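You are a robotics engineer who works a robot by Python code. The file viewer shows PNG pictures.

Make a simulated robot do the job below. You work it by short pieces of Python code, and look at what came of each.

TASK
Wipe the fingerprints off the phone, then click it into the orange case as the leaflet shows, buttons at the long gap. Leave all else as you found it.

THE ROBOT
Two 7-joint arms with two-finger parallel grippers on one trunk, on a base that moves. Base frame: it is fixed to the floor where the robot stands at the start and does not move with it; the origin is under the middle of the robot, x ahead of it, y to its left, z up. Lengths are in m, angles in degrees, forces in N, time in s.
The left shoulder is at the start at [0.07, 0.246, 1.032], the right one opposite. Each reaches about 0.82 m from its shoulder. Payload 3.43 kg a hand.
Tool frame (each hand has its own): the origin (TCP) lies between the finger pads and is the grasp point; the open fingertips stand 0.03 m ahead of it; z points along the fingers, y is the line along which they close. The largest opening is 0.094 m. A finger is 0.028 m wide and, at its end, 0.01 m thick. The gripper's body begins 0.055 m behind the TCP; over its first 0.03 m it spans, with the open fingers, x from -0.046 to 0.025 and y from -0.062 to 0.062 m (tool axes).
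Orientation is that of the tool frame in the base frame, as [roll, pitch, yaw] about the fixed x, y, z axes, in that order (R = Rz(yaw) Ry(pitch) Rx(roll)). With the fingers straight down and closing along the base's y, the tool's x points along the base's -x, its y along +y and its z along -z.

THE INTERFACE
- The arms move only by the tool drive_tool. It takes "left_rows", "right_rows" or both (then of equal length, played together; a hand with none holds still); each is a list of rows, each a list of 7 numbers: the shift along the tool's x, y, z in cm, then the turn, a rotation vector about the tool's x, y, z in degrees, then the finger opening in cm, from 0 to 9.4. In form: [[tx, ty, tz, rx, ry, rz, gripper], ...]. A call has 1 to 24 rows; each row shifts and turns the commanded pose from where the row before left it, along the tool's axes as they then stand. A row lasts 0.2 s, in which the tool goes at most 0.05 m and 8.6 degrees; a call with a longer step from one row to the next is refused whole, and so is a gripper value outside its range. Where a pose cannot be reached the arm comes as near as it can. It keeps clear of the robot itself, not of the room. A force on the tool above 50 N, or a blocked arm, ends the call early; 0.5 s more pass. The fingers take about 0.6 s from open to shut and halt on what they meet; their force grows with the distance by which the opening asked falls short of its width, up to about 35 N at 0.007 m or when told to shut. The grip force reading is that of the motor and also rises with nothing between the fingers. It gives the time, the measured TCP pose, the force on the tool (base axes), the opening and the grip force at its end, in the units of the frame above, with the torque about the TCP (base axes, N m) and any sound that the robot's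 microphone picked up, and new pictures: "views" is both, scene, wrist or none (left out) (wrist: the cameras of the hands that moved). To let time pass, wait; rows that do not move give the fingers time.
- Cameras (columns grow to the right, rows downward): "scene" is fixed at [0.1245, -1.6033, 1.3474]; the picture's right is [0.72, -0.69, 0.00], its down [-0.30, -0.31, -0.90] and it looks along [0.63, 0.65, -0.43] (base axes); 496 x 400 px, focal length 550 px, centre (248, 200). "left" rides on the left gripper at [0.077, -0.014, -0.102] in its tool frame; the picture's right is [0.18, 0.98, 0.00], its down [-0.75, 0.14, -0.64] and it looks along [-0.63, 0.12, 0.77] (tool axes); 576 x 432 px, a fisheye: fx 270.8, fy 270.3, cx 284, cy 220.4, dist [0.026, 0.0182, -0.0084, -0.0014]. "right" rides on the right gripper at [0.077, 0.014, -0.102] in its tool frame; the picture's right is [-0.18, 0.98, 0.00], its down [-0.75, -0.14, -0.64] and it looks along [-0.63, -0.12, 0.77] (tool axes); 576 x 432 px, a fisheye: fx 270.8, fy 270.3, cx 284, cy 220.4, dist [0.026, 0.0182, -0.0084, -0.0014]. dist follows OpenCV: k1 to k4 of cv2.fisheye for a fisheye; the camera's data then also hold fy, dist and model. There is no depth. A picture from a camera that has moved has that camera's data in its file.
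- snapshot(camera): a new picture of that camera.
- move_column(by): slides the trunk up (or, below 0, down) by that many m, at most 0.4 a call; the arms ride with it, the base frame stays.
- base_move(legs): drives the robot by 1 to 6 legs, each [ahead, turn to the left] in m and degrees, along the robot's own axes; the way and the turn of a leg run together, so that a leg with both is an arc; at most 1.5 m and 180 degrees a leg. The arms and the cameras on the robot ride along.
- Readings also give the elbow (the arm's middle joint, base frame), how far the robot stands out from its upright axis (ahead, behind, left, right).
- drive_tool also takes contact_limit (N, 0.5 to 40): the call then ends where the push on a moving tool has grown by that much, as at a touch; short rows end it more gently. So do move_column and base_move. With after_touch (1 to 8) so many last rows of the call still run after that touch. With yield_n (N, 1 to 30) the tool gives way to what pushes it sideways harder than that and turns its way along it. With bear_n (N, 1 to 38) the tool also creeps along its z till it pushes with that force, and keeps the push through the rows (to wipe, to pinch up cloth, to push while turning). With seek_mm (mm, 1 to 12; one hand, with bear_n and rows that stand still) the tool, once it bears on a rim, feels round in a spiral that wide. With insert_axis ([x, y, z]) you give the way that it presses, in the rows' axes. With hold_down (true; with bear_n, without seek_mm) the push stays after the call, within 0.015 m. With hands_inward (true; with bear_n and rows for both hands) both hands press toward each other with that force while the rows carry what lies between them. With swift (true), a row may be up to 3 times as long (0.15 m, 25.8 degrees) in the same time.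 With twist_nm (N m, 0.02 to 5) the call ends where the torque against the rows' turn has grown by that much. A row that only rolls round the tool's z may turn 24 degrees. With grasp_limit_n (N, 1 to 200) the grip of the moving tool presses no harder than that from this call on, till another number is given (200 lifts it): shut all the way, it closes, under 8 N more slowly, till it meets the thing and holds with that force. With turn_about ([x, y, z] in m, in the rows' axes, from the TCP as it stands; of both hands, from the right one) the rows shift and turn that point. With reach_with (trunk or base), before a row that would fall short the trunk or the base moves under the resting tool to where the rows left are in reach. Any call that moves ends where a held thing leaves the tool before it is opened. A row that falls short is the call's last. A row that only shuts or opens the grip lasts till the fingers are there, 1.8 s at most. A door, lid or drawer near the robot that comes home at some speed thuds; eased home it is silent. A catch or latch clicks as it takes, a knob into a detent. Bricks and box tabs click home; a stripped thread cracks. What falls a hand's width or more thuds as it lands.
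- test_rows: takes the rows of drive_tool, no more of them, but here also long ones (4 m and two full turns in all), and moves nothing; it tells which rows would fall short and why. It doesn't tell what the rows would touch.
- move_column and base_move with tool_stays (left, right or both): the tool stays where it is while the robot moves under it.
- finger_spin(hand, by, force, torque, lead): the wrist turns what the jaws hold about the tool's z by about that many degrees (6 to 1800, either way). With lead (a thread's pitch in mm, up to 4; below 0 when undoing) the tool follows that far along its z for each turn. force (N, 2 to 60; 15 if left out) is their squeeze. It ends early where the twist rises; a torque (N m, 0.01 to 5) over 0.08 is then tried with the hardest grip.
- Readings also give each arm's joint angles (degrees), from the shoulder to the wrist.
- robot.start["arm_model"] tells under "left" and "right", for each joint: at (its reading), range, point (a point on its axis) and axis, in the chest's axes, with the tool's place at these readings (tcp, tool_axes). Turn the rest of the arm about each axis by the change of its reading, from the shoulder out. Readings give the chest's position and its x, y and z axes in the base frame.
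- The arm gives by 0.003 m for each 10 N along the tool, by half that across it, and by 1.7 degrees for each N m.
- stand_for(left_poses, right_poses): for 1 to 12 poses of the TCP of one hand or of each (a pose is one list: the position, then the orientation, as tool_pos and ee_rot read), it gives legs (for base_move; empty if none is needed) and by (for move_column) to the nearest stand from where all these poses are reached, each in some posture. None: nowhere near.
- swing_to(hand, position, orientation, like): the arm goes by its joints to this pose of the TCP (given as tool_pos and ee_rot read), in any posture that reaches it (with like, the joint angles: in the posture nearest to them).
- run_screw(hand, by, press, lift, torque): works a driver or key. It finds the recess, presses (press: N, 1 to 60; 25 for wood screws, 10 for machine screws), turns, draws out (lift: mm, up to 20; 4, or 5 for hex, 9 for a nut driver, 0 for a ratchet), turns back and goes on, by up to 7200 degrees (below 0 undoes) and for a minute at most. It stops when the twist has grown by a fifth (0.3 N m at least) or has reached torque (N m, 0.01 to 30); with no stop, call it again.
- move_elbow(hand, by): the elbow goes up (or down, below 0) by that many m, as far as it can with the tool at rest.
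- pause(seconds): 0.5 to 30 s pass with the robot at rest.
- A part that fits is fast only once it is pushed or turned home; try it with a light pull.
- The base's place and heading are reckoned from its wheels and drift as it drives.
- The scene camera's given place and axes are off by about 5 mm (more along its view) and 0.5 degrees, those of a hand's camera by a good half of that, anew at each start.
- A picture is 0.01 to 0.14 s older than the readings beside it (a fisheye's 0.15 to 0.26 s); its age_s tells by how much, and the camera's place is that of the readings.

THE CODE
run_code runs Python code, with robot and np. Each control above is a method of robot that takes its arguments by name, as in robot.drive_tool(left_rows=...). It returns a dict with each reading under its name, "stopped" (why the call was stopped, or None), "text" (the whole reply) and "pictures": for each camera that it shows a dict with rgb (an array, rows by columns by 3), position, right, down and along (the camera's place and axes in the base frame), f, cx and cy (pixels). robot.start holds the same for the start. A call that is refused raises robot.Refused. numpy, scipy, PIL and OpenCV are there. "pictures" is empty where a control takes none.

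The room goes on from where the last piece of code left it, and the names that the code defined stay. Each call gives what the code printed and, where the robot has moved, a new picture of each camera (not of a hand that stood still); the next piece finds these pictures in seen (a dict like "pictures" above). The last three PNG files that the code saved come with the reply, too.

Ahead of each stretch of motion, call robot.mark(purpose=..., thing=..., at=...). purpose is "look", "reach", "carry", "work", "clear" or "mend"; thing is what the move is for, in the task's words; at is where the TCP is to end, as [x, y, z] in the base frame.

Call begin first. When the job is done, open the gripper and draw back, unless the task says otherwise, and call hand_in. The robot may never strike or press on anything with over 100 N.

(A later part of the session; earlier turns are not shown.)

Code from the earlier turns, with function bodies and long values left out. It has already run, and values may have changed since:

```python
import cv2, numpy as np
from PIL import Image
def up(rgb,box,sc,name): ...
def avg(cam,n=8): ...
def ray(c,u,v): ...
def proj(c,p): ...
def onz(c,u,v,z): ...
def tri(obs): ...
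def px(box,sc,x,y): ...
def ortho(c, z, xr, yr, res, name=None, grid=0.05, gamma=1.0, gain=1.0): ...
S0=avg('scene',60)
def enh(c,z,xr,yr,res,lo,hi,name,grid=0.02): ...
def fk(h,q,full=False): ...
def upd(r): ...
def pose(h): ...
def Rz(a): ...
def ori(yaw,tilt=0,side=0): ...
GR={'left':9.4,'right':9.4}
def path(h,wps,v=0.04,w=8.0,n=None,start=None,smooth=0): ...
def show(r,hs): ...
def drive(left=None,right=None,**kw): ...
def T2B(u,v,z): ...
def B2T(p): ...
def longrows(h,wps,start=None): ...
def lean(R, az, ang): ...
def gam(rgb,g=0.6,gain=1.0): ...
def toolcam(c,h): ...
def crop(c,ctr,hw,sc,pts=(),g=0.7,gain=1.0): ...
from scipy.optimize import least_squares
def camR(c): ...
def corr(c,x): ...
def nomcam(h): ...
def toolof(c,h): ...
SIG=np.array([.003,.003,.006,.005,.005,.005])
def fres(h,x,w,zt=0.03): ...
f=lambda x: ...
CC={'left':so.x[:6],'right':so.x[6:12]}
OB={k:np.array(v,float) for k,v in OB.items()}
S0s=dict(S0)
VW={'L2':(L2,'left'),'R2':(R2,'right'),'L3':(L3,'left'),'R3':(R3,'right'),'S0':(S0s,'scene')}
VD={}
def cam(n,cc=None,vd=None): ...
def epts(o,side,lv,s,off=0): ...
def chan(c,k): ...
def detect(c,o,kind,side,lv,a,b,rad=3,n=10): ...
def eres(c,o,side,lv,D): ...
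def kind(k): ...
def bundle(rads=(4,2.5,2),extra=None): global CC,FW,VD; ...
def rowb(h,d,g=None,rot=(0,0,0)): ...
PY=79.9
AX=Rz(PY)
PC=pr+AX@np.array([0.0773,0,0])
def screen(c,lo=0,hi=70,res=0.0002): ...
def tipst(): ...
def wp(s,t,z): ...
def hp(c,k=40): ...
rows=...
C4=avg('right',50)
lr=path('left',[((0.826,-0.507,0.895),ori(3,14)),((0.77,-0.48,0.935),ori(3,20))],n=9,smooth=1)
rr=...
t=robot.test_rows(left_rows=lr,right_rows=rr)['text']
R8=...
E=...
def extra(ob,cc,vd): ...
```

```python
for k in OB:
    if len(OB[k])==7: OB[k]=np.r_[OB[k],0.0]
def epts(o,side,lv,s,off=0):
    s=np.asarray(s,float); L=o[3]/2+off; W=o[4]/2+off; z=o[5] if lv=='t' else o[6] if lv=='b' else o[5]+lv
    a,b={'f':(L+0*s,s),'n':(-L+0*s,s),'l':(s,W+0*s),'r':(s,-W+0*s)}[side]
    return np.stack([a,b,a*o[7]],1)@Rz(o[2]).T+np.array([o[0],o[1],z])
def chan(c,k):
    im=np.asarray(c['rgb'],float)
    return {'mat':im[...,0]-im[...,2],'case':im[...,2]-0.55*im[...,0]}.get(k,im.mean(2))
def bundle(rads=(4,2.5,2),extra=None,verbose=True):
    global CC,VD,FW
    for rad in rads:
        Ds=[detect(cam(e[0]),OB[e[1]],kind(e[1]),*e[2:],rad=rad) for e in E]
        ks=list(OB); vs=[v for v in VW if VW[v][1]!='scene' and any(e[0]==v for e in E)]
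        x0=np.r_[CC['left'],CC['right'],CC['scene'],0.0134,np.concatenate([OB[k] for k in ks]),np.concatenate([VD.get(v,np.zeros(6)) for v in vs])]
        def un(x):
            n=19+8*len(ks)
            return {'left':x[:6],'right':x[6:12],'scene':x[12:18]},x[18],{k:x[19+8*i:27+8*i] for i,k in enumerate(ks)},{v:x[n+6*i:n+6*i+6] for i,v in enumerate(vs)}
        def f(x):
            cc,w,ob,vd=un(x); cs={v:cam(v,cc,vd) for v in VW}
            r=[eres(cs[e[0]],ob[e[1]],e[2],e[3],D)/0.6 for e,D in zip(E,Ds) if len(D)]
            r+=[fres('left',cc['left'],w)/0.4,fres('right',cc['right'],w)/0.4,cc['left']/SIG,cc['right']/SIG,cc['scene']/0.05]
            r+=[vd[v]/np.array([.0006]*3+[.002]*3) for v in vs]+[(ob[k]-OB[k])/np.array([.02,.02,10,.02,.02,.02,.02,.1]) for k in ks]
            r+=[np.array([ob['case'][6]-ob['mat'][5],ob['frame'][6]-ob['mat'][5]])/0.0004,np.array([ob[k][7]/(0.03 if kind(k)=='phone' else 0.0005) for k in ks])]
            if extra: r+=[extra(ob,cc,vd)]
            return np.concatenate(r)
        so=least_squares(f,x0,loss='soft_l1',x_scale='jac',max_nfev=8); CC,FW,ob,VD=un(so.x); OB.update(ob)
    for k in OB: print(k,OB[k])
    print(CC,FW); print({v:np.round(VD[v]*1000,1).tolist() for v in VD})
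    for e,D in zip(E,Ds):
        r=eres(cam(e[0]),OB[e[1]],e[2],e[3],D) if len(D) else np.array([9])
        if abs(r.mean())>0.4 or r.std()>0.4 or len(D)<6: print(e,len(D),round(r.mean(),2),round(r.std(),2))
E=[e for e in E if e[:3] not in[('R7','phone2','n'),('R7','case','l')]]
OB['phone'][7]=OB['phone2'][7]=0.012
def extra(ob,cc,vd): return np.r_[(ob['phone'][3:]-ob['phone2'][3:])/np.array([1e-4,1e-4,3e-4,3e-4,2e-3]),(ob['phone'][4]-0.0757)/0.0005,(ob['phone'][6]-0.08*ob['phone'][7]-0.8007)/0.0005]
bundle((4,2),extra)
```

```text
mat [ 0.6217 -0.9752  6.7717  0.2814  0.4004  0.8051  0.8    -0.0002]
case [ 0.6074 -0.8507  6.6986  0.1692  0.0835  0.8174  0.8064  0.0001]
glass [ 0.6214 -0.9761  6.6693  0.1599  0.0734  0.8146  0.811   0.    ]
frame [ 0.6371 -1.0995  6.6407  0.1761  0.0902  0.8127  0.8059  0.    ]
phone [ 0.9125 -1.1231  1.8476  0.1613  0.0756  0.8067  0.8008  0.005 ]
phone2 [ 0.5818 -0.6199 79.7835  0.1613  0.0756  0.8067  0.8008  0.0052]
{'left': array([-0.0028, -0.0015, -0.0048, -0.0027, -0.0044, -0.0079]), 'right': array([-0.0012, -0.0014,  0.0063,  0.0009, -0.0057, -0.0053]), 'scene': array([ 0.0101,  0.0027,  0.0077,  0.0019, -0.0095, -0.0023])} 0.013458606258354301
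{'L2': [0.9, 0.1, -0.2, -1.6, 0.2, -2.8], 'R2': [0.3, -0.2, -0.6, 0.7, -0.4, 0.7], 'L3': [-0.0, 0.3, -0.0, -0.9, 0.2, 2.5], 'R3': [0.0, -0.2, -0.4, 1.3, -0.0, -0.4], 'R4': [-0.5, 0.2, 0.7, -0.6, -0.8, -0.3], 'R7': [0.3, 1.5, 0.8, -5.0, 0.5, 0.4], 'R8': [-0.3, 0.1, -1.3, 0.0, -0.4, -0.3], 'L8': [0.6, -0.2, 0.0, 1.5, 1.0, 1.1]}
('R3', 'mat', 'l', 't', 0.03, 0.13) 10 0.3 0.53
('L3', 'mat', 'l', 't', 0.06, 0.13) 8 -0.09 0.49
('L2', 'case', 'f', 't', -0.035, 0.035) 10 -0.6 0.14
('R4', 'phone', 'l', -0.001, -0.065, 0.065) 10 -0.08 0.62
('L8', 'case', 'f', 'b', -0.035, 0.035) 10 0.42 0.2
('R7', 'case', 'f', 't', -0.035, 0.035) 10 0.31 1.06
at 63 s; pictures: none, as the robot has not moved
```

```python
def tool_in_view(n):
    c=cam(n); h=VW[n][1]; t=corr(nomcam(h),CC[h]); R=camR(c)@camR(t).T
    return np.array(c['position'])-R@t['position'],R
def rel(n,k):
    p,R=tool_in_view(n); o=OB[k]; yaw=np.degrees(np.arctan2(R[1,0],R[0,0]))
    return np.r_[Rz(-yaw)@(np.array([o[0],o[1],o[5]])-p),o[2]-yaw]
q=rel('R8','phone2'); print(q)
d=AX@np.array([q[0],q[1],0]); d[2]=0.8315-0.8376
r=drive(right=[rowb('right',d*0.6,8.7),rowb('right',d*0.4,8.4),[0,0,0,0,0,0,8.4],[0,0,0,0,0,0,6.4]])
R9=avg('right',12); VW['R9']=(R9,'right'); print(toolof(R9,'right')[0])
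```

```text
[-0.0036  0.0002 -0.0322 -0.1309]
time_s: 64.7
left_tool_pos: [0.7678, -0.4804, 0.9327]
left_ee_rot: [-179.9, -20.0, 3.3]
left_force: [0.5, 0.0, 0.3]
left_mean force: [-0.02, -0.03, 0.42]
left_ft_torque: [0.01, 0.06, 0.02]
left_width: 0.0586
left_grip_force: 0.0
left_joint angles: [124.9, 44.8, 50.0, 78.4, 87.2, 75.5, 2.7]
left_elbow: [0.3805, -0.4073, 1.1442]
right_tool_pos: [0.5831, -0.6209, 0.8317]
right_ee_rot: [179.9, 0.2, 80.0]
right_force: [-0.8, -0.2, -0.2]
right_mean force: [0.03, -0.04, -0.16]
right_ft_torque: [-0.04, 0.04, -0.02]
right_width: 0.0753
right_grip_force: 35.6
right_joint angles: [93.1, -22.1, 83.5, 52.4, -50.6, -103.5, -148.6]
right_elbow: [0.4898, -0.9428, 1.044]
right joints allow a turn about the tool's z of: [70.0, -30.0]
trunk travel left (down, up): [-0.613, 0.227]
robot x, y, heading: [0.1577, -0.8584, 5.0]
stands out: [0.704, 0.272, 0.511, 0.317]
chest position: [0.1548, -0.8611, 1.0308]
chest axes: [[0.9963, 0.086, 0.0], [-0.086, 0.9963, -0.0002], [0.0, 0.0002, 1.0]]
heard: click
[ 0.5826 -0.6194  0.8309]
at 65 s; pictures: scene, right
```

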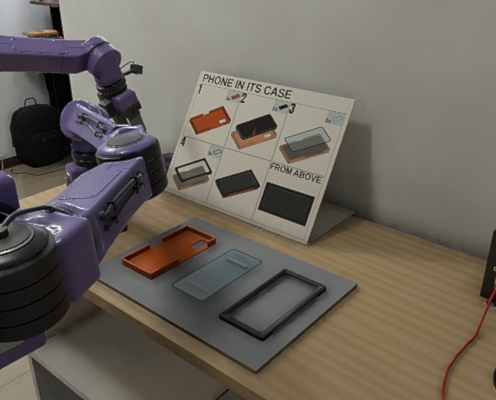

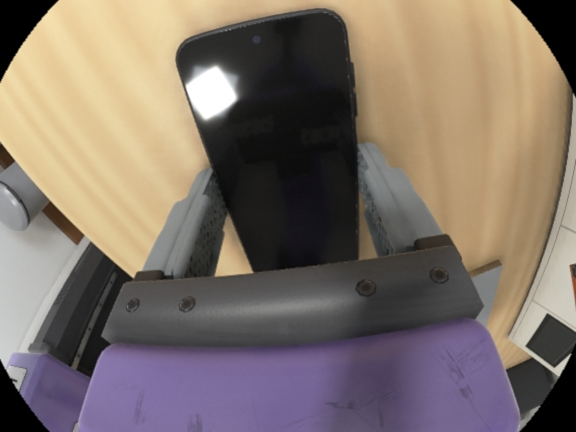

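```python
robot.mark(purpose='mend',thing='phone',at=[0.5805,-0.6295,0.8345])
r=drive(right=[[0,0,0,0,0,0,8.5]])
R10=avg('right',12); VW['R10']=(R10,'right')
up(gam(R10['rgb'],0.6),(300,30,420,230),5,'a.png')
up(gam(S0['rgb'],0.6,3),(360,235,430,280),14,'b.png')
```

```text
time_s: 65.3
left_tool_pos: [0.7679, -0.4804, 0.9327]
left_ee_rot: [-179.9, -20.0, 3.3]
left_force: [0.4, 0.3, 0.0]
left_mean force: [0.07, 0.08, 0.21]
left_ft_torque: [0.01, 0.03, -0.03]
left_width: 0.0586
left_grip_force: 0.1
left_joint angles: [124.9, 44.8, 50.0, 78.3, 87.2, 75.5, 2.7]
left_elbow: [0.3805, -0.4073, 1.1442]
right_tool_pos: [0.5826, -0.6214, 0.8315]
right_ee_rot: [179.9, 0.2, 80.0]
right_force: [0.0, 1.4, 0.0]
right_mean force: [0.07, -0.13, -0.11]
right_ft_torque: [0.0, 0.02, -0.05]
right_width: 0.0848
right_grip_force: 0.1
right_joint angles: [93.2, -21.9, 83.4, 52.7, -50.6, -103.5, -148.5]
right_elbow: [0.492, -0.9418, 1.0418]
right joints allow a turn about the tool's z of: [70.0, -30.0]
trunk travel left (down, up): [-0.613, 0.227]
robot x, y, heading: [0.1577, -0.8584, 5.0]
stands out: [0.704, 0.272, 0.511, 0.317]
chest position: [0.1549, -0.861, 1.0308]
chest axes: [[0.9963, 0.086, -0.0002], [-0.086, 0.9963, -0.0002], [0.0001, 0.0002, 1.0]]
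at 65 s; pictures: scene, right, a.png, b.png
```

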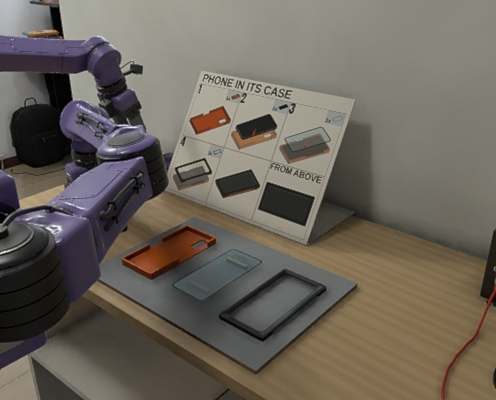

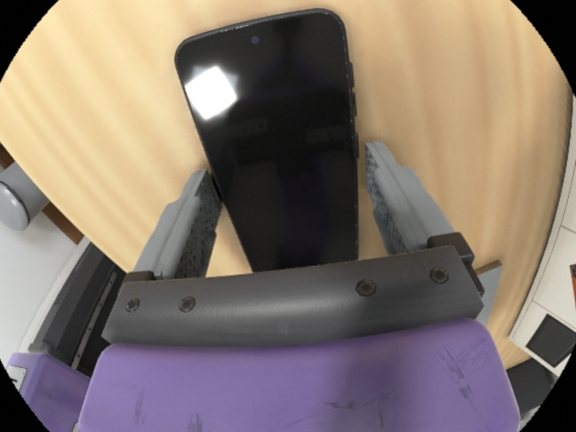

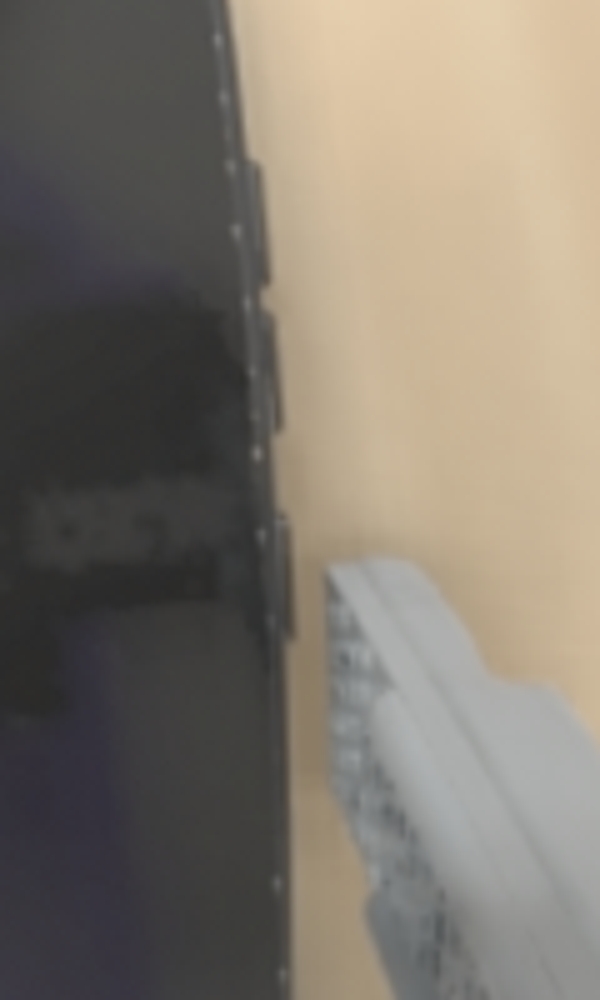

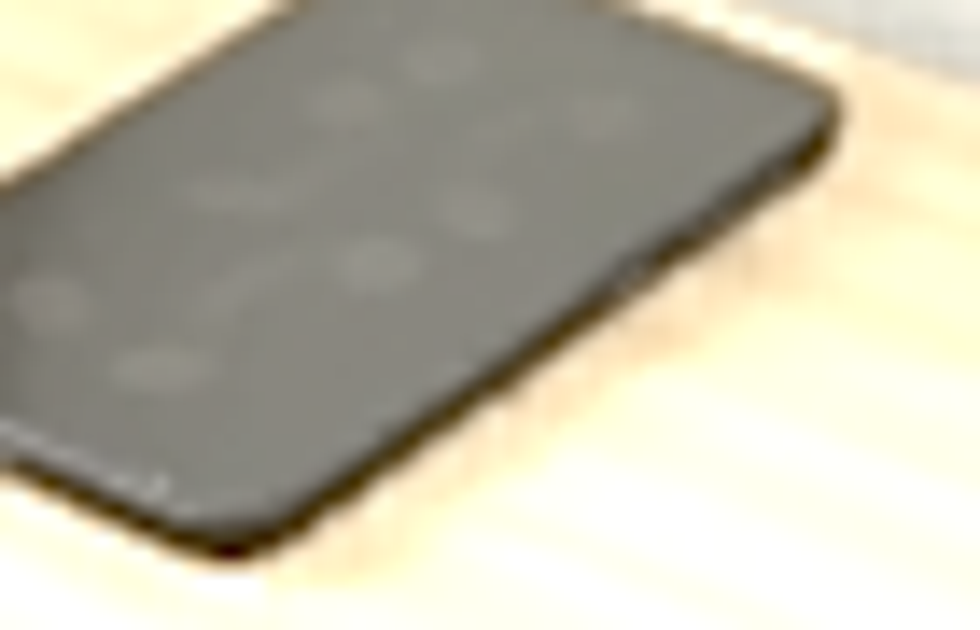

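```python
def fit1(o,kd,edges,free=(0,1,2,5),rads=(6,3,2),prior=None):
    o=np.array(o,float); o0=o.copy(); free=list(free)
    sg=np.array([.02,.02,10,.02,.02,.02,.02,.1]) if prior is None else np.array(prior)
    def mk(x):
        q=o.copy(); q[free]=x
        if 6 not in free: q[6]=q[5]-(o0[5]-o0[6])
        return q
    for rad in rads:
        cs={e[0]:cam(e[0]) for e in edges}
        Ds=[detect(cs[e[0]],o,kd,*e[1:],rad=rad,n=14) for e in edges]
        f=lambda x:np.concatenate([eres(cs[e[0]],mk(x),e[1],e[2],D)/0.5 for e,D in zip(edges,Ds) if len(D)]+[(x-o0[free])/sg[free]])
        o=mk(least_squares(f,o[free],loss='soft_l1',x_scale='jac').x)
    print([(e[:2],len(D),round(float(eres(cs[e[0]],o,e[1],e[2],D).mean()),2),round(float(eres(cs[e[0]],o,e[1],e[2],D).std()),2)) for e,D in zip(edges,Ds) if len(D)])
    return o
def relo(n,o):
    p,R=tool_in_view(n); yaw=np.degrees(np.arctan2(-R[0,1],R[1,1]))+180; yaw=(yaw+180)%360-180
    return np.r_[Rz(-yaw)@(np.array([o[0],o[1],o[5]])-p),o[2]-yaw]
def local(c,o,z,sr,tr,res,g=0.7,gain=1.0,grid=0.01,name=None):
    d=dict(c); R=Rz(-o[2]); d['position']=R@(np.array(c['position'])-np.array([o[0],o[1],0]))
    for k in('right','down','along'): d[k]=R@np.array(c[k])
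    return ortho(d,z,sr,tr,res,name,grid,g,gain)
PE=lambda n:[(n,'l',-0.001,-.065,.02),(n,'l',-0.001,.058,.068),(n,'r',-0.001,-.065,0),(n,'r',-0.001,.058,.068),(n,'f',-0.001,-.025,.025)]
ph=fit1(OB['phone2'],'phone',PE('R10')); print(ph,relo('R10',ph))
local(cam('R10'),ph,ph[5]-0.002,(-0.03,0.09),(-0.055,0.055),0.000125,g=0.6,name='a.png')
Image.fromarray(np.hstack([local(cam(n),OB['case'],0.8174,(-0.095,0.095),(-0.055,0.055),0.00025,g=1) for n in('L2','R2','S0')])).save('b.png')
```

```text
[(('R10', 'l'), 11, 0.04, 0.05), (('R10', 'l'), 14, -0.03, 0.08), (('R10', 'r'), 14, -0.02, 0.11), (('R10', 'r'), 14, 0.02, 0.06), (('R10', 'f'), 14, 0.0, 0.08)]
[ 0.5813 -0.6193 80.0141  0.1613  0.0756  0.8051  0.7992  0.0052] [ 0.0004  0.0009 -0.0256 -0.0173]
at 65 s; pictures: a.png, b.png
```

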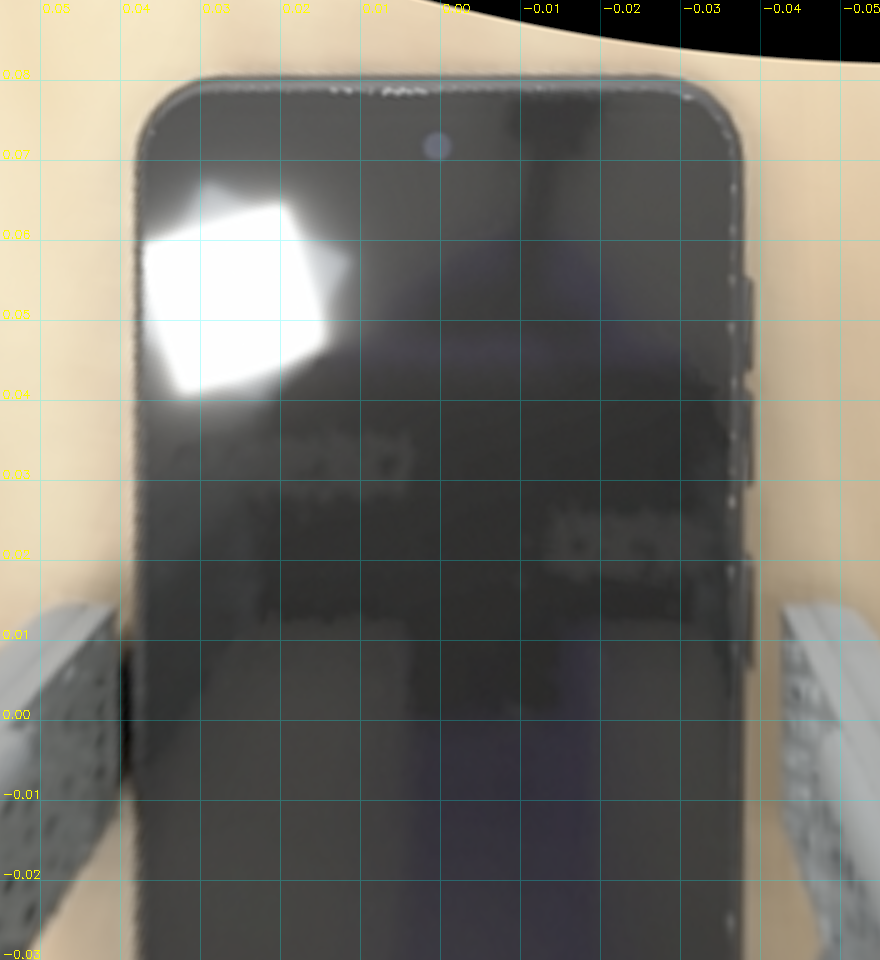

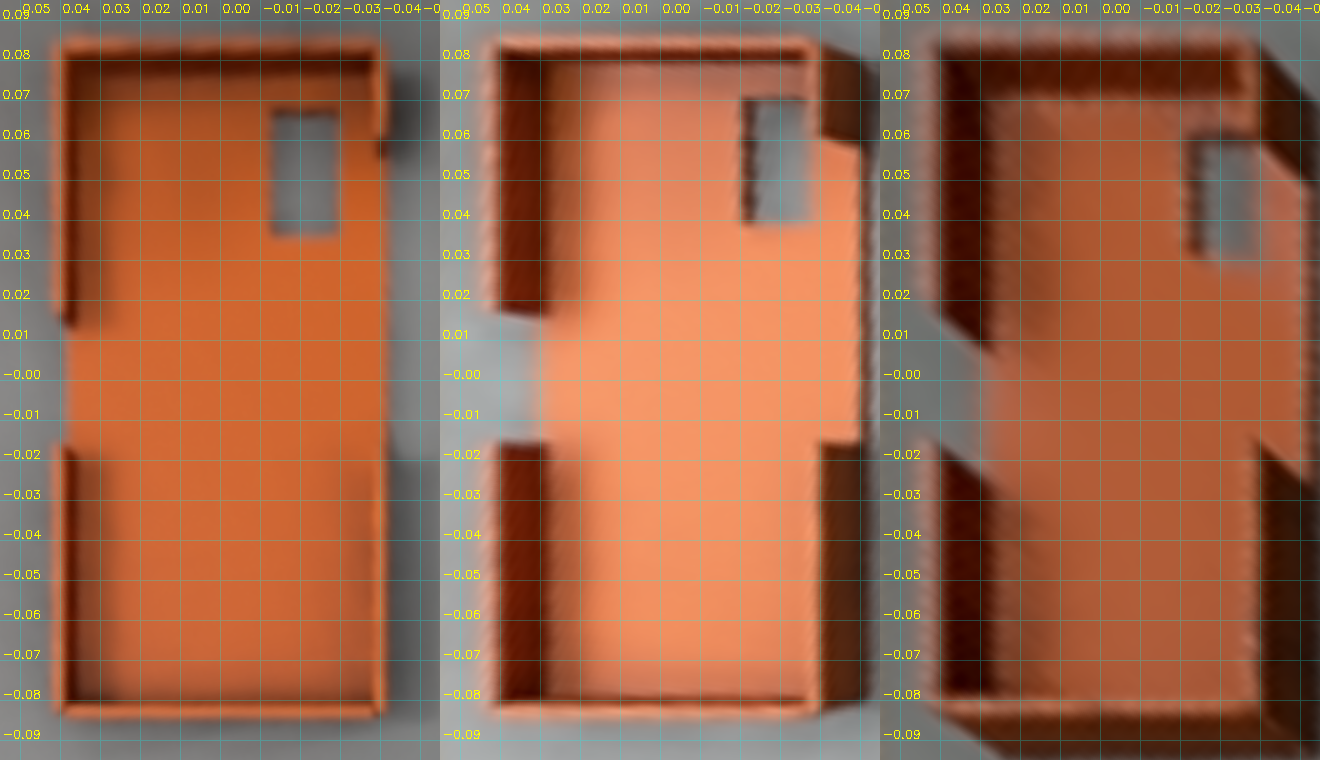

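```python
p0,R0_=pose('right')
pt=p0+AX@np.array([-0.0088,0.0005,0.0032])
rows=path('right',[(p0+AX@np.array([-0.004,0.0003,0.004]),ori(80,8)),(p0+AX@np.array([-0.007,0.0005,0.005]),ori(80,15.5)),(pt+[0,0,0.001],ori(80,22)),(pt,ori(80,22))],w=8.5)
r=drive(right=rows)
R11=avg('right',12); VW['R11']=(R11,'right')
ph=fit1(ph,'phone',[('R11','l',-0.001,-.04,.02),('R11','l',-0.001,.058,.068),('R11','r',-0.001,-.04,0),('R11','r',-0.001,.058,.068),('R11','f',-0.001,-.025,.025)]); print(ph,relo('R11',ph))
local(cam('R11'),ph,0.803,(-0.06,0.09),(-0.06,0.06),0.00015,g=0.6,name='a.png');
```

```text
time_s: 66.6
left_tool_pos: [0.7678, -0.4802, 0.9325]
left_ee_rot: [-179.9, -19.9, 3.3]
left_force: [0.3, 0.1, 0.0]
left_ft_torque: [0.0, 0.05, -0.02]
left_width: 0.0586
left_grip_force: 0.0
left_joint angles: [124.7, 44.9, 49.9, 78.5, 87.1, 75.2, 3.0]
left_elbow: [0.3762, -0.4079, 1.1427]
right_tool_pos: [0.5808, -0.6282, 0.8339]
right_ee_rot: [179.7, -22.4, 80.0]
right_force: [0.7, -0.3, -0.4]
right_ft_torque: [0.0, -0.02, -0.01]
right_width: 0.0848
right_grip_force: 0.1
right_joint angles: [88.8, -2.6, 87.2, 81.0, -73.0, -76.8, -148.7]
right_elbow: [0.5306, -1.0316, 1.0299]
right joints allow a turn about the tool's z of: [310.0, -20.0]
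trunk travel left (down, up): [-0.613, 0.227]
robot x, y, heading: [0.1577, -0.8584, 5.0]
stands out: [0.704, 0.272, 0.512, 0.309]
chest position: [0.1554, -0.8603, 1.035]
chest axes: [[0.9963, 0.0861, -0.0001], [-0.0861, 0.9963, -0.0004], [0.0, 0.0004, 1.0]]
[(('R11', 'l'), 13, 0.16, 0.34), (('R11', 'l'), 14, -0.08, 0.05), (('R11', 'r'), 14, -0.05, 0.11), (('R11', 'r'), 14, 0.05, 0.05), (('R11', 'f'), 14, 0.0, 0.07)]
[ 0.5805 -0.6171 79.9536  0.1613  0.0756  0.8063  0.8004  0.0052] [ 0.0104 -0.0006 -0.0289  0.1154]
at 67 s; pictures: scene, right, a.png
```

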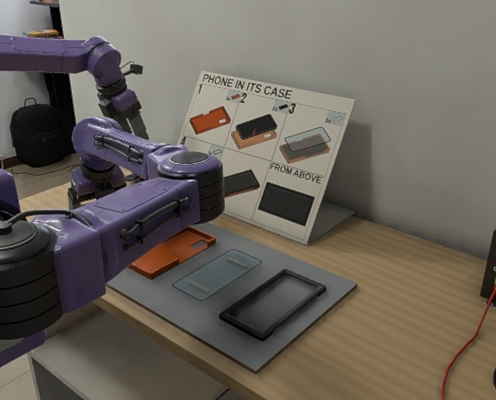

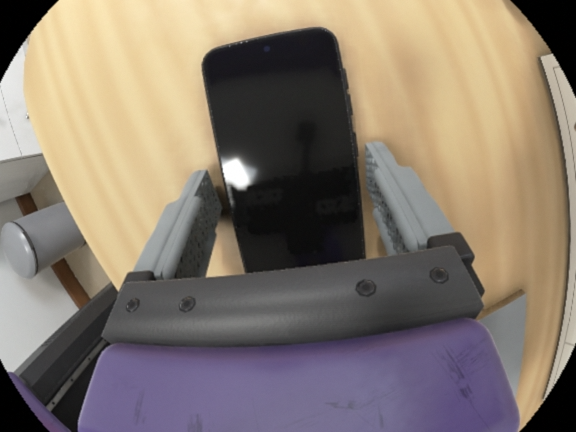

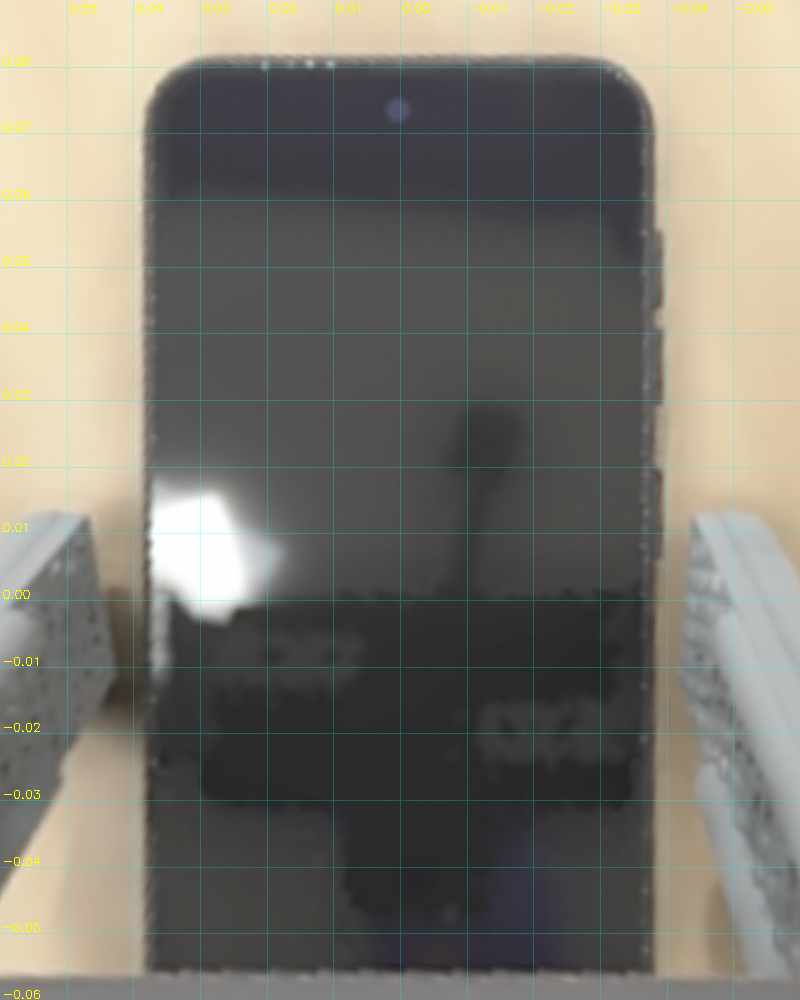

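```python
r=drive(right=[rowb('right',AX@np.array([0.0007,-0.0004,0]),8.1),[0,0,0,0,0,0,6.4]])
R12=avg('right',12); VW['R12']=(R12,'right')
PE2=lambda n:[(n,'l',-0.001,-.05,-.025),(n,'l',-0.001,.025,.068),(n,'r',-0.001,-.05,-.025),(n,'r',-0.001,.058,.068),(n,'f',-0.001,-.025,.025)]
if 'click' in r['text']:
    r=drive(right=[[0,0,0,0,0,0,8.5]])
else:
    ph=fit1(ph,'phone',PE2('R12')); PREL=relo('R12',ph); print(ph,PREL)
    local(cam('R12'),ph,0.803,(-0.06,0.09),(-0.06,0.06),0.00015,g=0.6,name='a.png')
```

```text
time_s: 67.1
left_tool_pos: [0.7679, -0.4804, 0.9327]
left_ee_rot: [-179.8, -20.0, 3.3]
left_force: [0.0, 0.5, -0.2]
left_ft_torque: [0.0, 0.01, 0.01]
left_width: 0.0586
left_grip_force: 0.0
left_joint angles: [124.7, 44.9, 49.9, 78.5, 87.1, 75.2, 3.0]
left_elbow: [0.3762, -0.4079, 1.1427]
right_tool_pos: [0.5804, -0.6285, 0.8349]
right_ee_rot: [179.8, -22.4, 80.0]
right_force: [0.6, -0.3, 0.3]
right_ft_torque: [0.02, -0.06, -0.01]
right_width: 0.0755
right_grip_force: 35.0
right_joint angles: [88.8, -2.6, 87.2, 80.9, -72.9, -76.9, -148.8]
right_elbow: [0.5306, -1.0316, 1.0299]
right joints allow a turn about the tool's z of: [310.0, -20.0]
trunk travel left (down, up): [-0.613, 0.227]
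robot x, y, heading: [0.1577, -0.8584, 5.0]
stands out: [0.704, 0.272, 0.511, 0.309]
chest position: [0.1555, -0.8605, 1.035]
chest axes: [[0.9963, 0.086, -0.0001], [-0.086, 0.9963, -0.0001], [0.0001, 0.0002, 1.0]]
[(('R12', 'l'), 14, 0.05, 0.06), (('R12', 'l'), 14, -0.04, 0.06), (('R12', 'r'), 14, -0.04, 0.12), (('R12', 'r'), 14, 0.04, 0.05), (('R12', 'f'), 14, -0.0, 0.09)]
[ 0.5816 -0.6183 80.0802  0.1613  0.0756  0.8065  0.8006  0.0052] [ 0.0103 -0.0002 -0.0289  0.129 ]
at 67 s; pictures: scene, right, a.png
```

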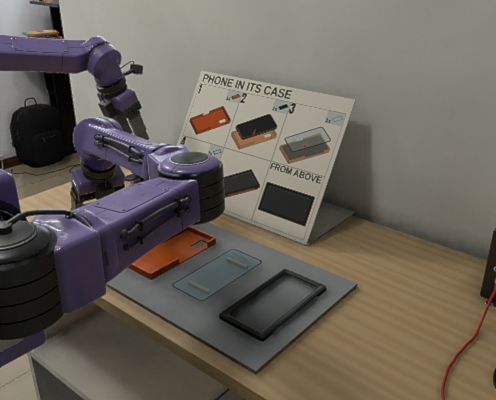

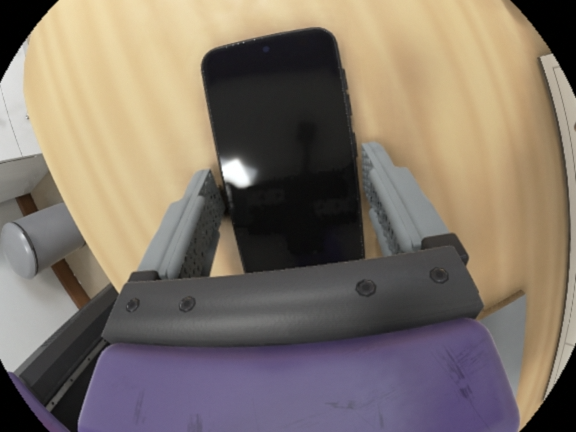

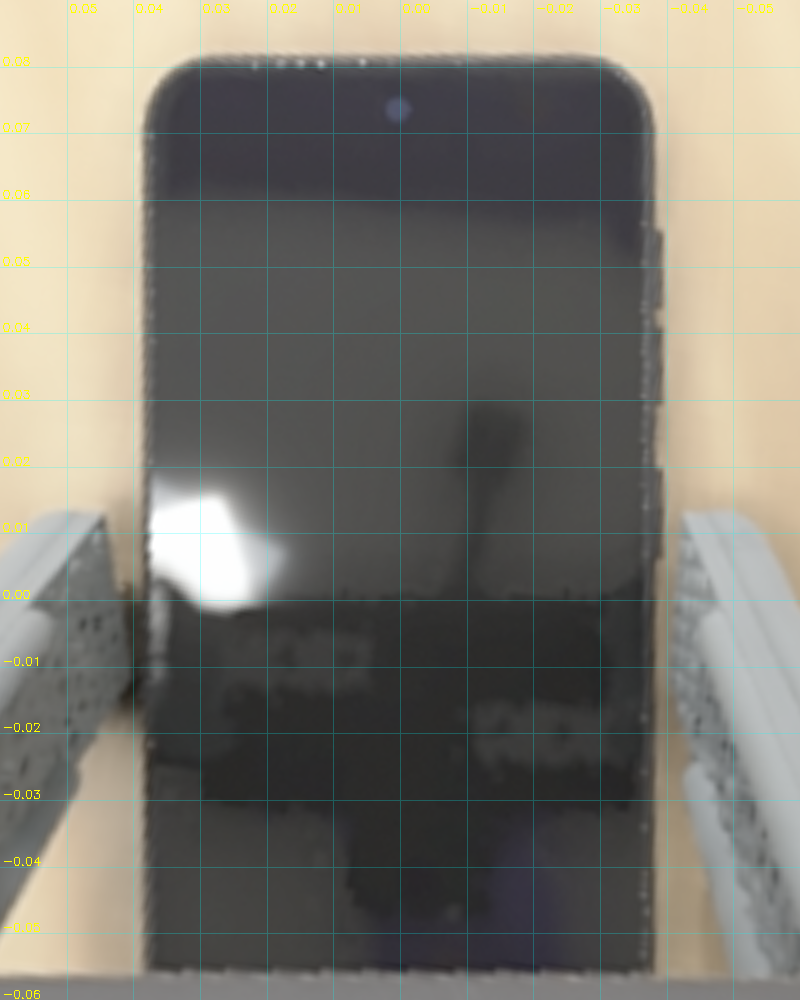

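```python
CY=6.7; CA=Rz(CY); CCEN=np.array([0.6076,-0.851,0])
tp=CCEN+CA@np.array([-0.0103,0,0.8565])
rows=path('right',[((0.581,-0.64,0.868),ori(76,22),None,0.02),((0.59,-0.79,0.885),ori(20,22)),(tp+[0,0.005,0.02],ori(CY,22),None,0.03),(tp,ori(CY,22),None,0.007)],smooth=1,w=7.5)
t=robot.test_rows(right_rows=rows)['text']; print(len(rows),t)
if t.startswith('every'):
    robot.mark(purpose='carry',thing='phone',at=[float(tp[0]),float(tp[1]),0.841])
    r=drive(right=rows+[[0,0,0,0,0,0,6.4]])
    R13=avg('right',16); VW['R13']=(R13,'right'); print(toolof(R13,'right')[0],tp)
    local(cam('R13'),OB['case'],0.8174,(-0.07,0.10),(-0.065,0.065),0.00015,g=0.8,name='a.png')
```

```text
15 every row is in reach
time_s: 70.5
left_tool_pos: [0.7679, -0.481, 0.9324]
left_ee_rot: [-180.0, -19.9, 3.3]
left_force: [0.6, 0.0, -0.5]
left_ft_torque: [0.04, -0.03, -0.03]
left_width: 0.0586
left_grip_force: 0.1
left_joint angles: [124.9, 44.9, 50.0, 78.5, 87.1, 75.4, 2.9]
left_elbow: [0.3786, -0.405, 1.144]
right_tool_pos: [0.5987, -0.8527, 0.8573]
right_ee_rot: [179.9, -21.6, 6.7]
right_force: [-0.4, -0.3, -0.5]
right_ft_torque: [-0.01, -0.08, 0.02]
right_width: 0.0755
right_grip_force: 34.7
right_joint angles: [113.7, 26.2, 69.0, 118.9, -74.2, -84.2, -63.6]
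right_elbow: [0.5077, -1.1789, 1.1338]
right joints allow a turn about the tool's z of: [290.0, -110.0]
trunk travel left (down, up): [-0.613, 0.227]
robot x, y, heading: [0.1577, -0.8584, 5.0]
stands out: [0.704, 0.272, 0.511, 0.417]
chest position: [0.1554, -0.8622, 1.0333]
chest axes: [[0.9963, 0.086, -0.0004], [-0.086, 0.9963, 0.0], [0.0004, 0.0, 1.0]]
[ 0.598  -0.8535  0.8572] [ 0.5974 -0.8522  0.8565]
at 71 s; pictures: scene, right, a.png
```

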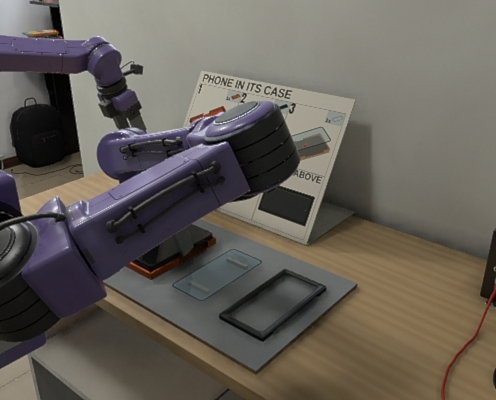

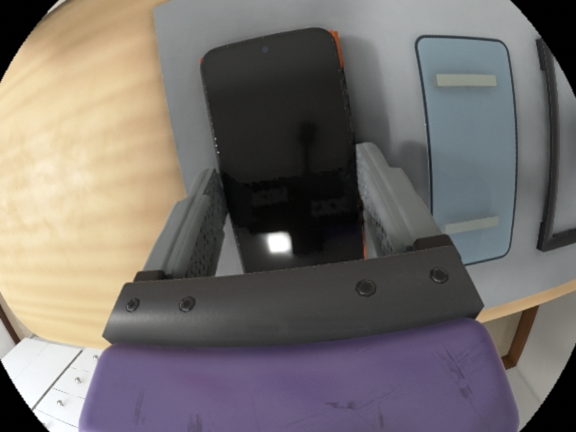

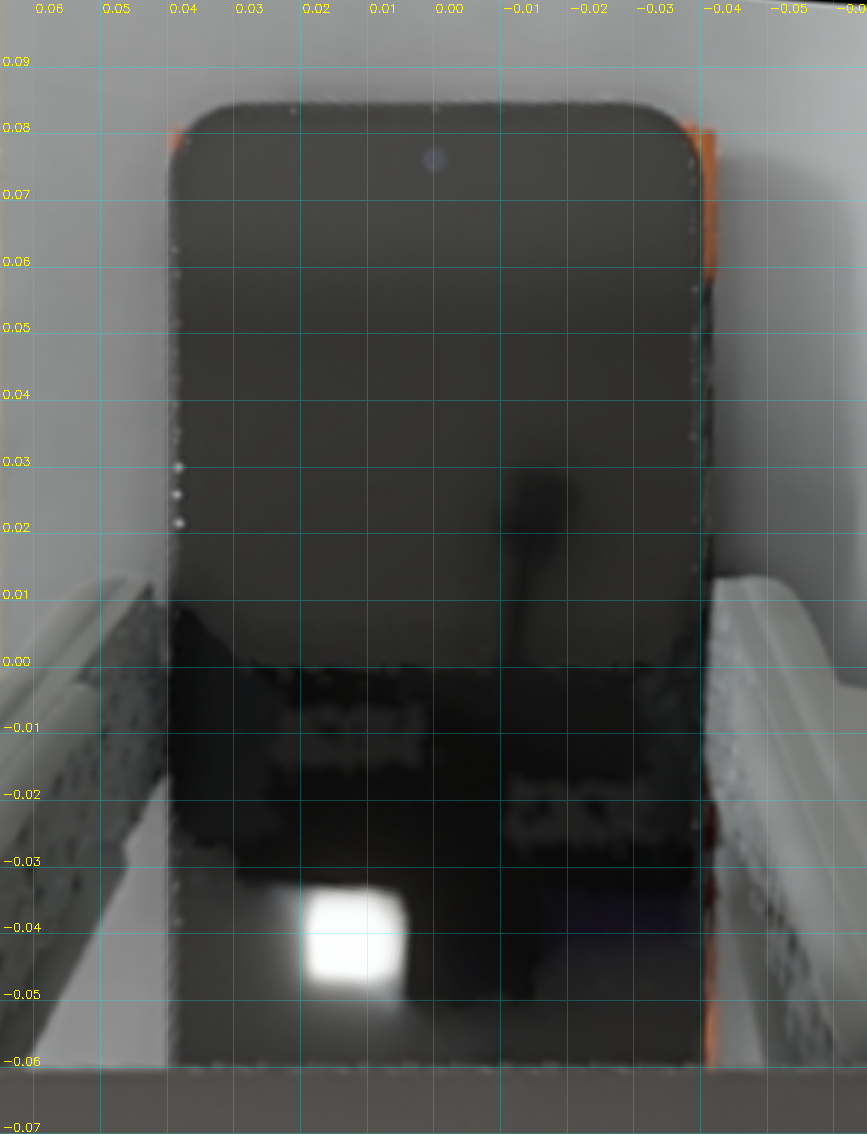

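```python
L13=avg('left',20); VW['L13']=(L13,'left'); S13=avg('scene',20); S13['position']=S0s['position']; VW['S13']=(S13,'scene')
E=[e for e in E if e[:2]!=('R7','case')]
E+=[('R13','glass','l','t',-.03,.065),('R13','glass','r','t',-.06,.065),('R13','glass','f','t',-.025,.025),('R13','glass','n','t',-.025,0.0),('R13','mat','l','t',0.02,0.12),('R13','mat','n','t',-.1,-.07),('R13','case','r','t',.064,.078),('R13','case','r','t',-.057,-.042)]
bundle((3,2),extra)
ph=fit1([0.608,-0.852,6.7,0.1613,0.0756,0.828,0.822,0.0],'phone',PE2('R13')); print(ph,relo('R13',ph),relo('R13',OB['case']))
Image.fromarray(np.hstack([local(cam(n),OB['case'],0.8174,(0.05,0.095),tr,0.00008,g=0.8,grid=0.005) for n in('R13',) for tr in((0.025,0.055),(-0.055,-0.025))])).save('a.png')
Image.fromarray(np.hstack([local(cam(n),OB['case'],0.8174,(0.05,0.095),tr,0.00008,g=0.8,grid=0.005) for n in('L2',) for tr in((0.025,0.055),(-0.055,-0.025))])).save('b.png')
up(gam(S13['rgb'],0.6,1.5),(115,215,225,285),9,'c.png')
```

```text
mat [ 0.6223 -0.9756  6.8082  0.2807  0.3999  0.8048  0.8     0.    ]
case [ 0.6075 -0.8514  6.7181  0.169   0.0836  0.8174  0.8064  0.    ]
glass [ 0.6216 -0.9762  6.6654  0.1606  0.0732  0.8144  0.811  -0.0002]
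frame [ 0.6373 -1.0996  6.6217  0.1763  0.0903  0.8124  0.806   0.    ]
phone [ 0.9124 -1.1232  1.8148  0.1616  0.0757  0.8066  0.8009  0.0046]
phone2 [ 0.5819 -0.6198 79.7907  0.1616  0.0757  0.8067  0.8009  0.0048]
{'left': array([-0.0028, -0.0019, -0.0048, -0.0048, -0.0042, -0.0084]), 'right': array([-0.0019, -0.0013,  0.006 ,  0.001 , -0.0021, -0.0043]), 'scene': array([ 0.0106,  0.0033,  0.0089,  0.0021, -0.0097, -0.0026])} 0.013485617878234617
{'L2': [0.4, -0.5, -0.0, -1.3, 0.1, -2.7], 'R2': [0.4, -0.4, -0.6, 0.9, -1.6, 0.2], 'L3': [-0.0, 0.2, -0.0, -0.7, 0.0, 2.0], 'R3': [0.1, -0.1, -0.5, 0.7, -0.4, -0.9], 'R4': [-0.4, 0.3, 0.6, -0.9, -0.8, -0.6], 'R7': [0.3, 1.5, 0.7, -5.1, 0.3, -0.1], 'R8': [-0.2, 0.0, -1.3, 0.1, -0.5, 0.0], 'L8': [0.7, -0.2, 0.0, 2.1, 1.0, 0.9], 'R13': [-0.6, 0.1, -0.4, 0.6, 2.8, 2.0]}
('R3', 'mat', 'l', 't', 0.03, 0.13) 10 0.33 0.55
('L3', 'mat', 'l', 't', 0.06, 0.13) 8 -0.1 0.51
('L2', 'case', 'f', 't', -0.035, 0.035) 10 -0.42 0.16
('L2', 'case', 'r', 'b', -0.01, 0.05) 10 0.44 0.09
('R4', 'phone', 'l', -0.001, -0.065, 0.065) 10 -0.09 0.61
('R13', 'glass', 'r', 't', -0.06, 0.065) 10 0.41 0.08
('R13', 'mat', 'l', 't', 0.02, 0.12) 0 9.0 0.0
[(('R13', 'l'), 14, 0.12, 0.07), (('R13', 'l'), 13, -0.12, 0.21), (('R13', 'r'), 6, -0.26, 0.15), (('R13', 'r'), 14, 0.08, 0.03), (('R13', 'f'), 14, 0.0, 0.1)]
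[ 0.608  -0.8517  6.7342  0.1613  0.0756  0.8286  0.8226  0.    ] [ 0.01    0.0004 -0.029   0.1025] [ 0.0095  0.0007 -0.0403  0.0865]
at 71 s; pictures: a.png, b.png, c.png
```

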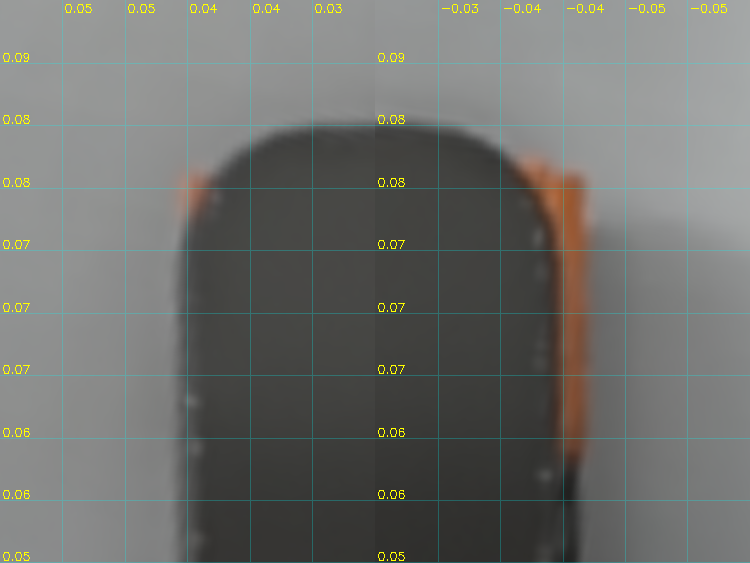

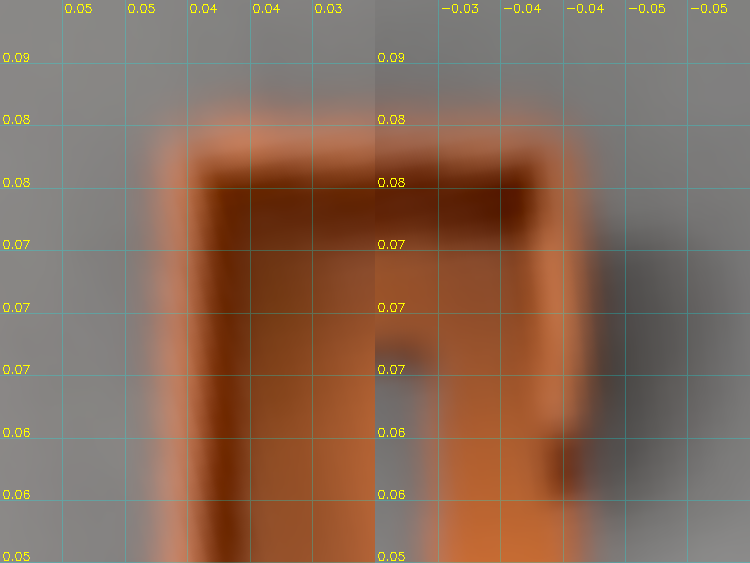

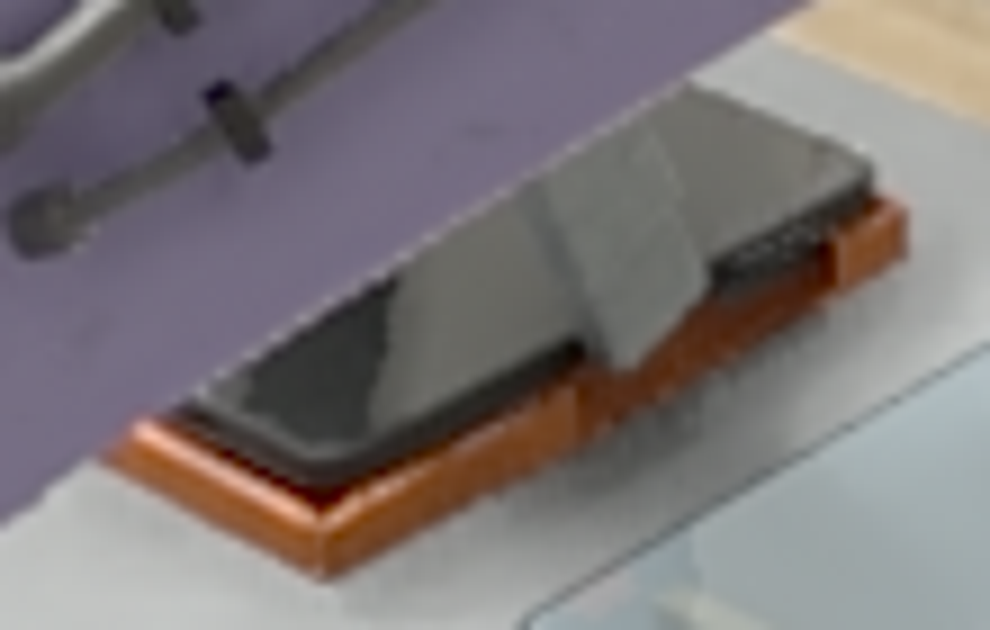

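```python
robot.mark(purpose='work',thing='phone into the orange case',at=[float(tp[0]),float(tp[1]),0.841])
rows=[rowb('right',CA@np.array([-0.0005,-0.0002,-0.002]))]+[rowb('right',(0,0,-0.002))]*9
r=drive(right=rows,contact_limit=4)
R14=avg('right',12); VW['R14']=(R14,'right'); VD['R14']=VD['R13']; print(toolof(R14,'right')[0])
local(cam('R14'),OB['case'],0.8174,(-0.07,0.10),(-0.065,0.065),0.00015,g=0.8,name='a.png')
S=avg('scene',12); up(gam(S['rgb'],0.6,1.5),(115,215,225,285),9,'c.png')
```

```text
time_s: 71.6
left_tool_pos: [0.7677, -0.4808, 0.9324]
left_ee_rot: [-180.0, -19.9, 3.3]
left_force: [0.5, -0.3, -0.5]
left_ft_torque: [-0.04, -0.02, 0.0]
left_width: 0.0586
left_grip_force: 0.1
left_joint angles: [124.9, 44.8, 50.0, 78.5, 87.1, 75.4, 2.9]
left_elbow: [0.3786, -0.405, 1.144]
right_tool_pos: [0.5987, -0.853, 0.8561]
right_ee_rot: [179.8, -21.9, 6.6]
right_force: [0.2, 0.2, -1.3]
right_ft_torque: [-0.02, -0.05, 0.05]
right_width: 0.0755
right_grip_force: 34.7
right_joint angles: [113.9, 25.9, 68.7, 118.9, -74.4, -84.0, -63.3]
right_elbow: [0.5056, -1.1795, 1.1315]
right joints allow a turn about the tool's z of: [290.0, -110.0]
trunk travel left (down, up): [-0.613, 0.227]
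robot x, y, heading: [0.1577, -0.8584, 5.0]
stands out: [0.704, 0.272, 0.511, 0.416]
chest position: [0.1551, -0.8621, 1.0331]
chest axes: [[0.9963, 0.086, -0.0001], [-0.086, 0.9963, -0.0002], [0.0001, 0.0002, 1.0]]
stopped in row 3 (right hand): the force on the tool changed by as much as was asked; the commanded pose now lies on the row's line, as far along as the tool got
[ 0.5981 -0.8526  0.8568]
at 72 s; pictures: scene, a.png, c.png
```

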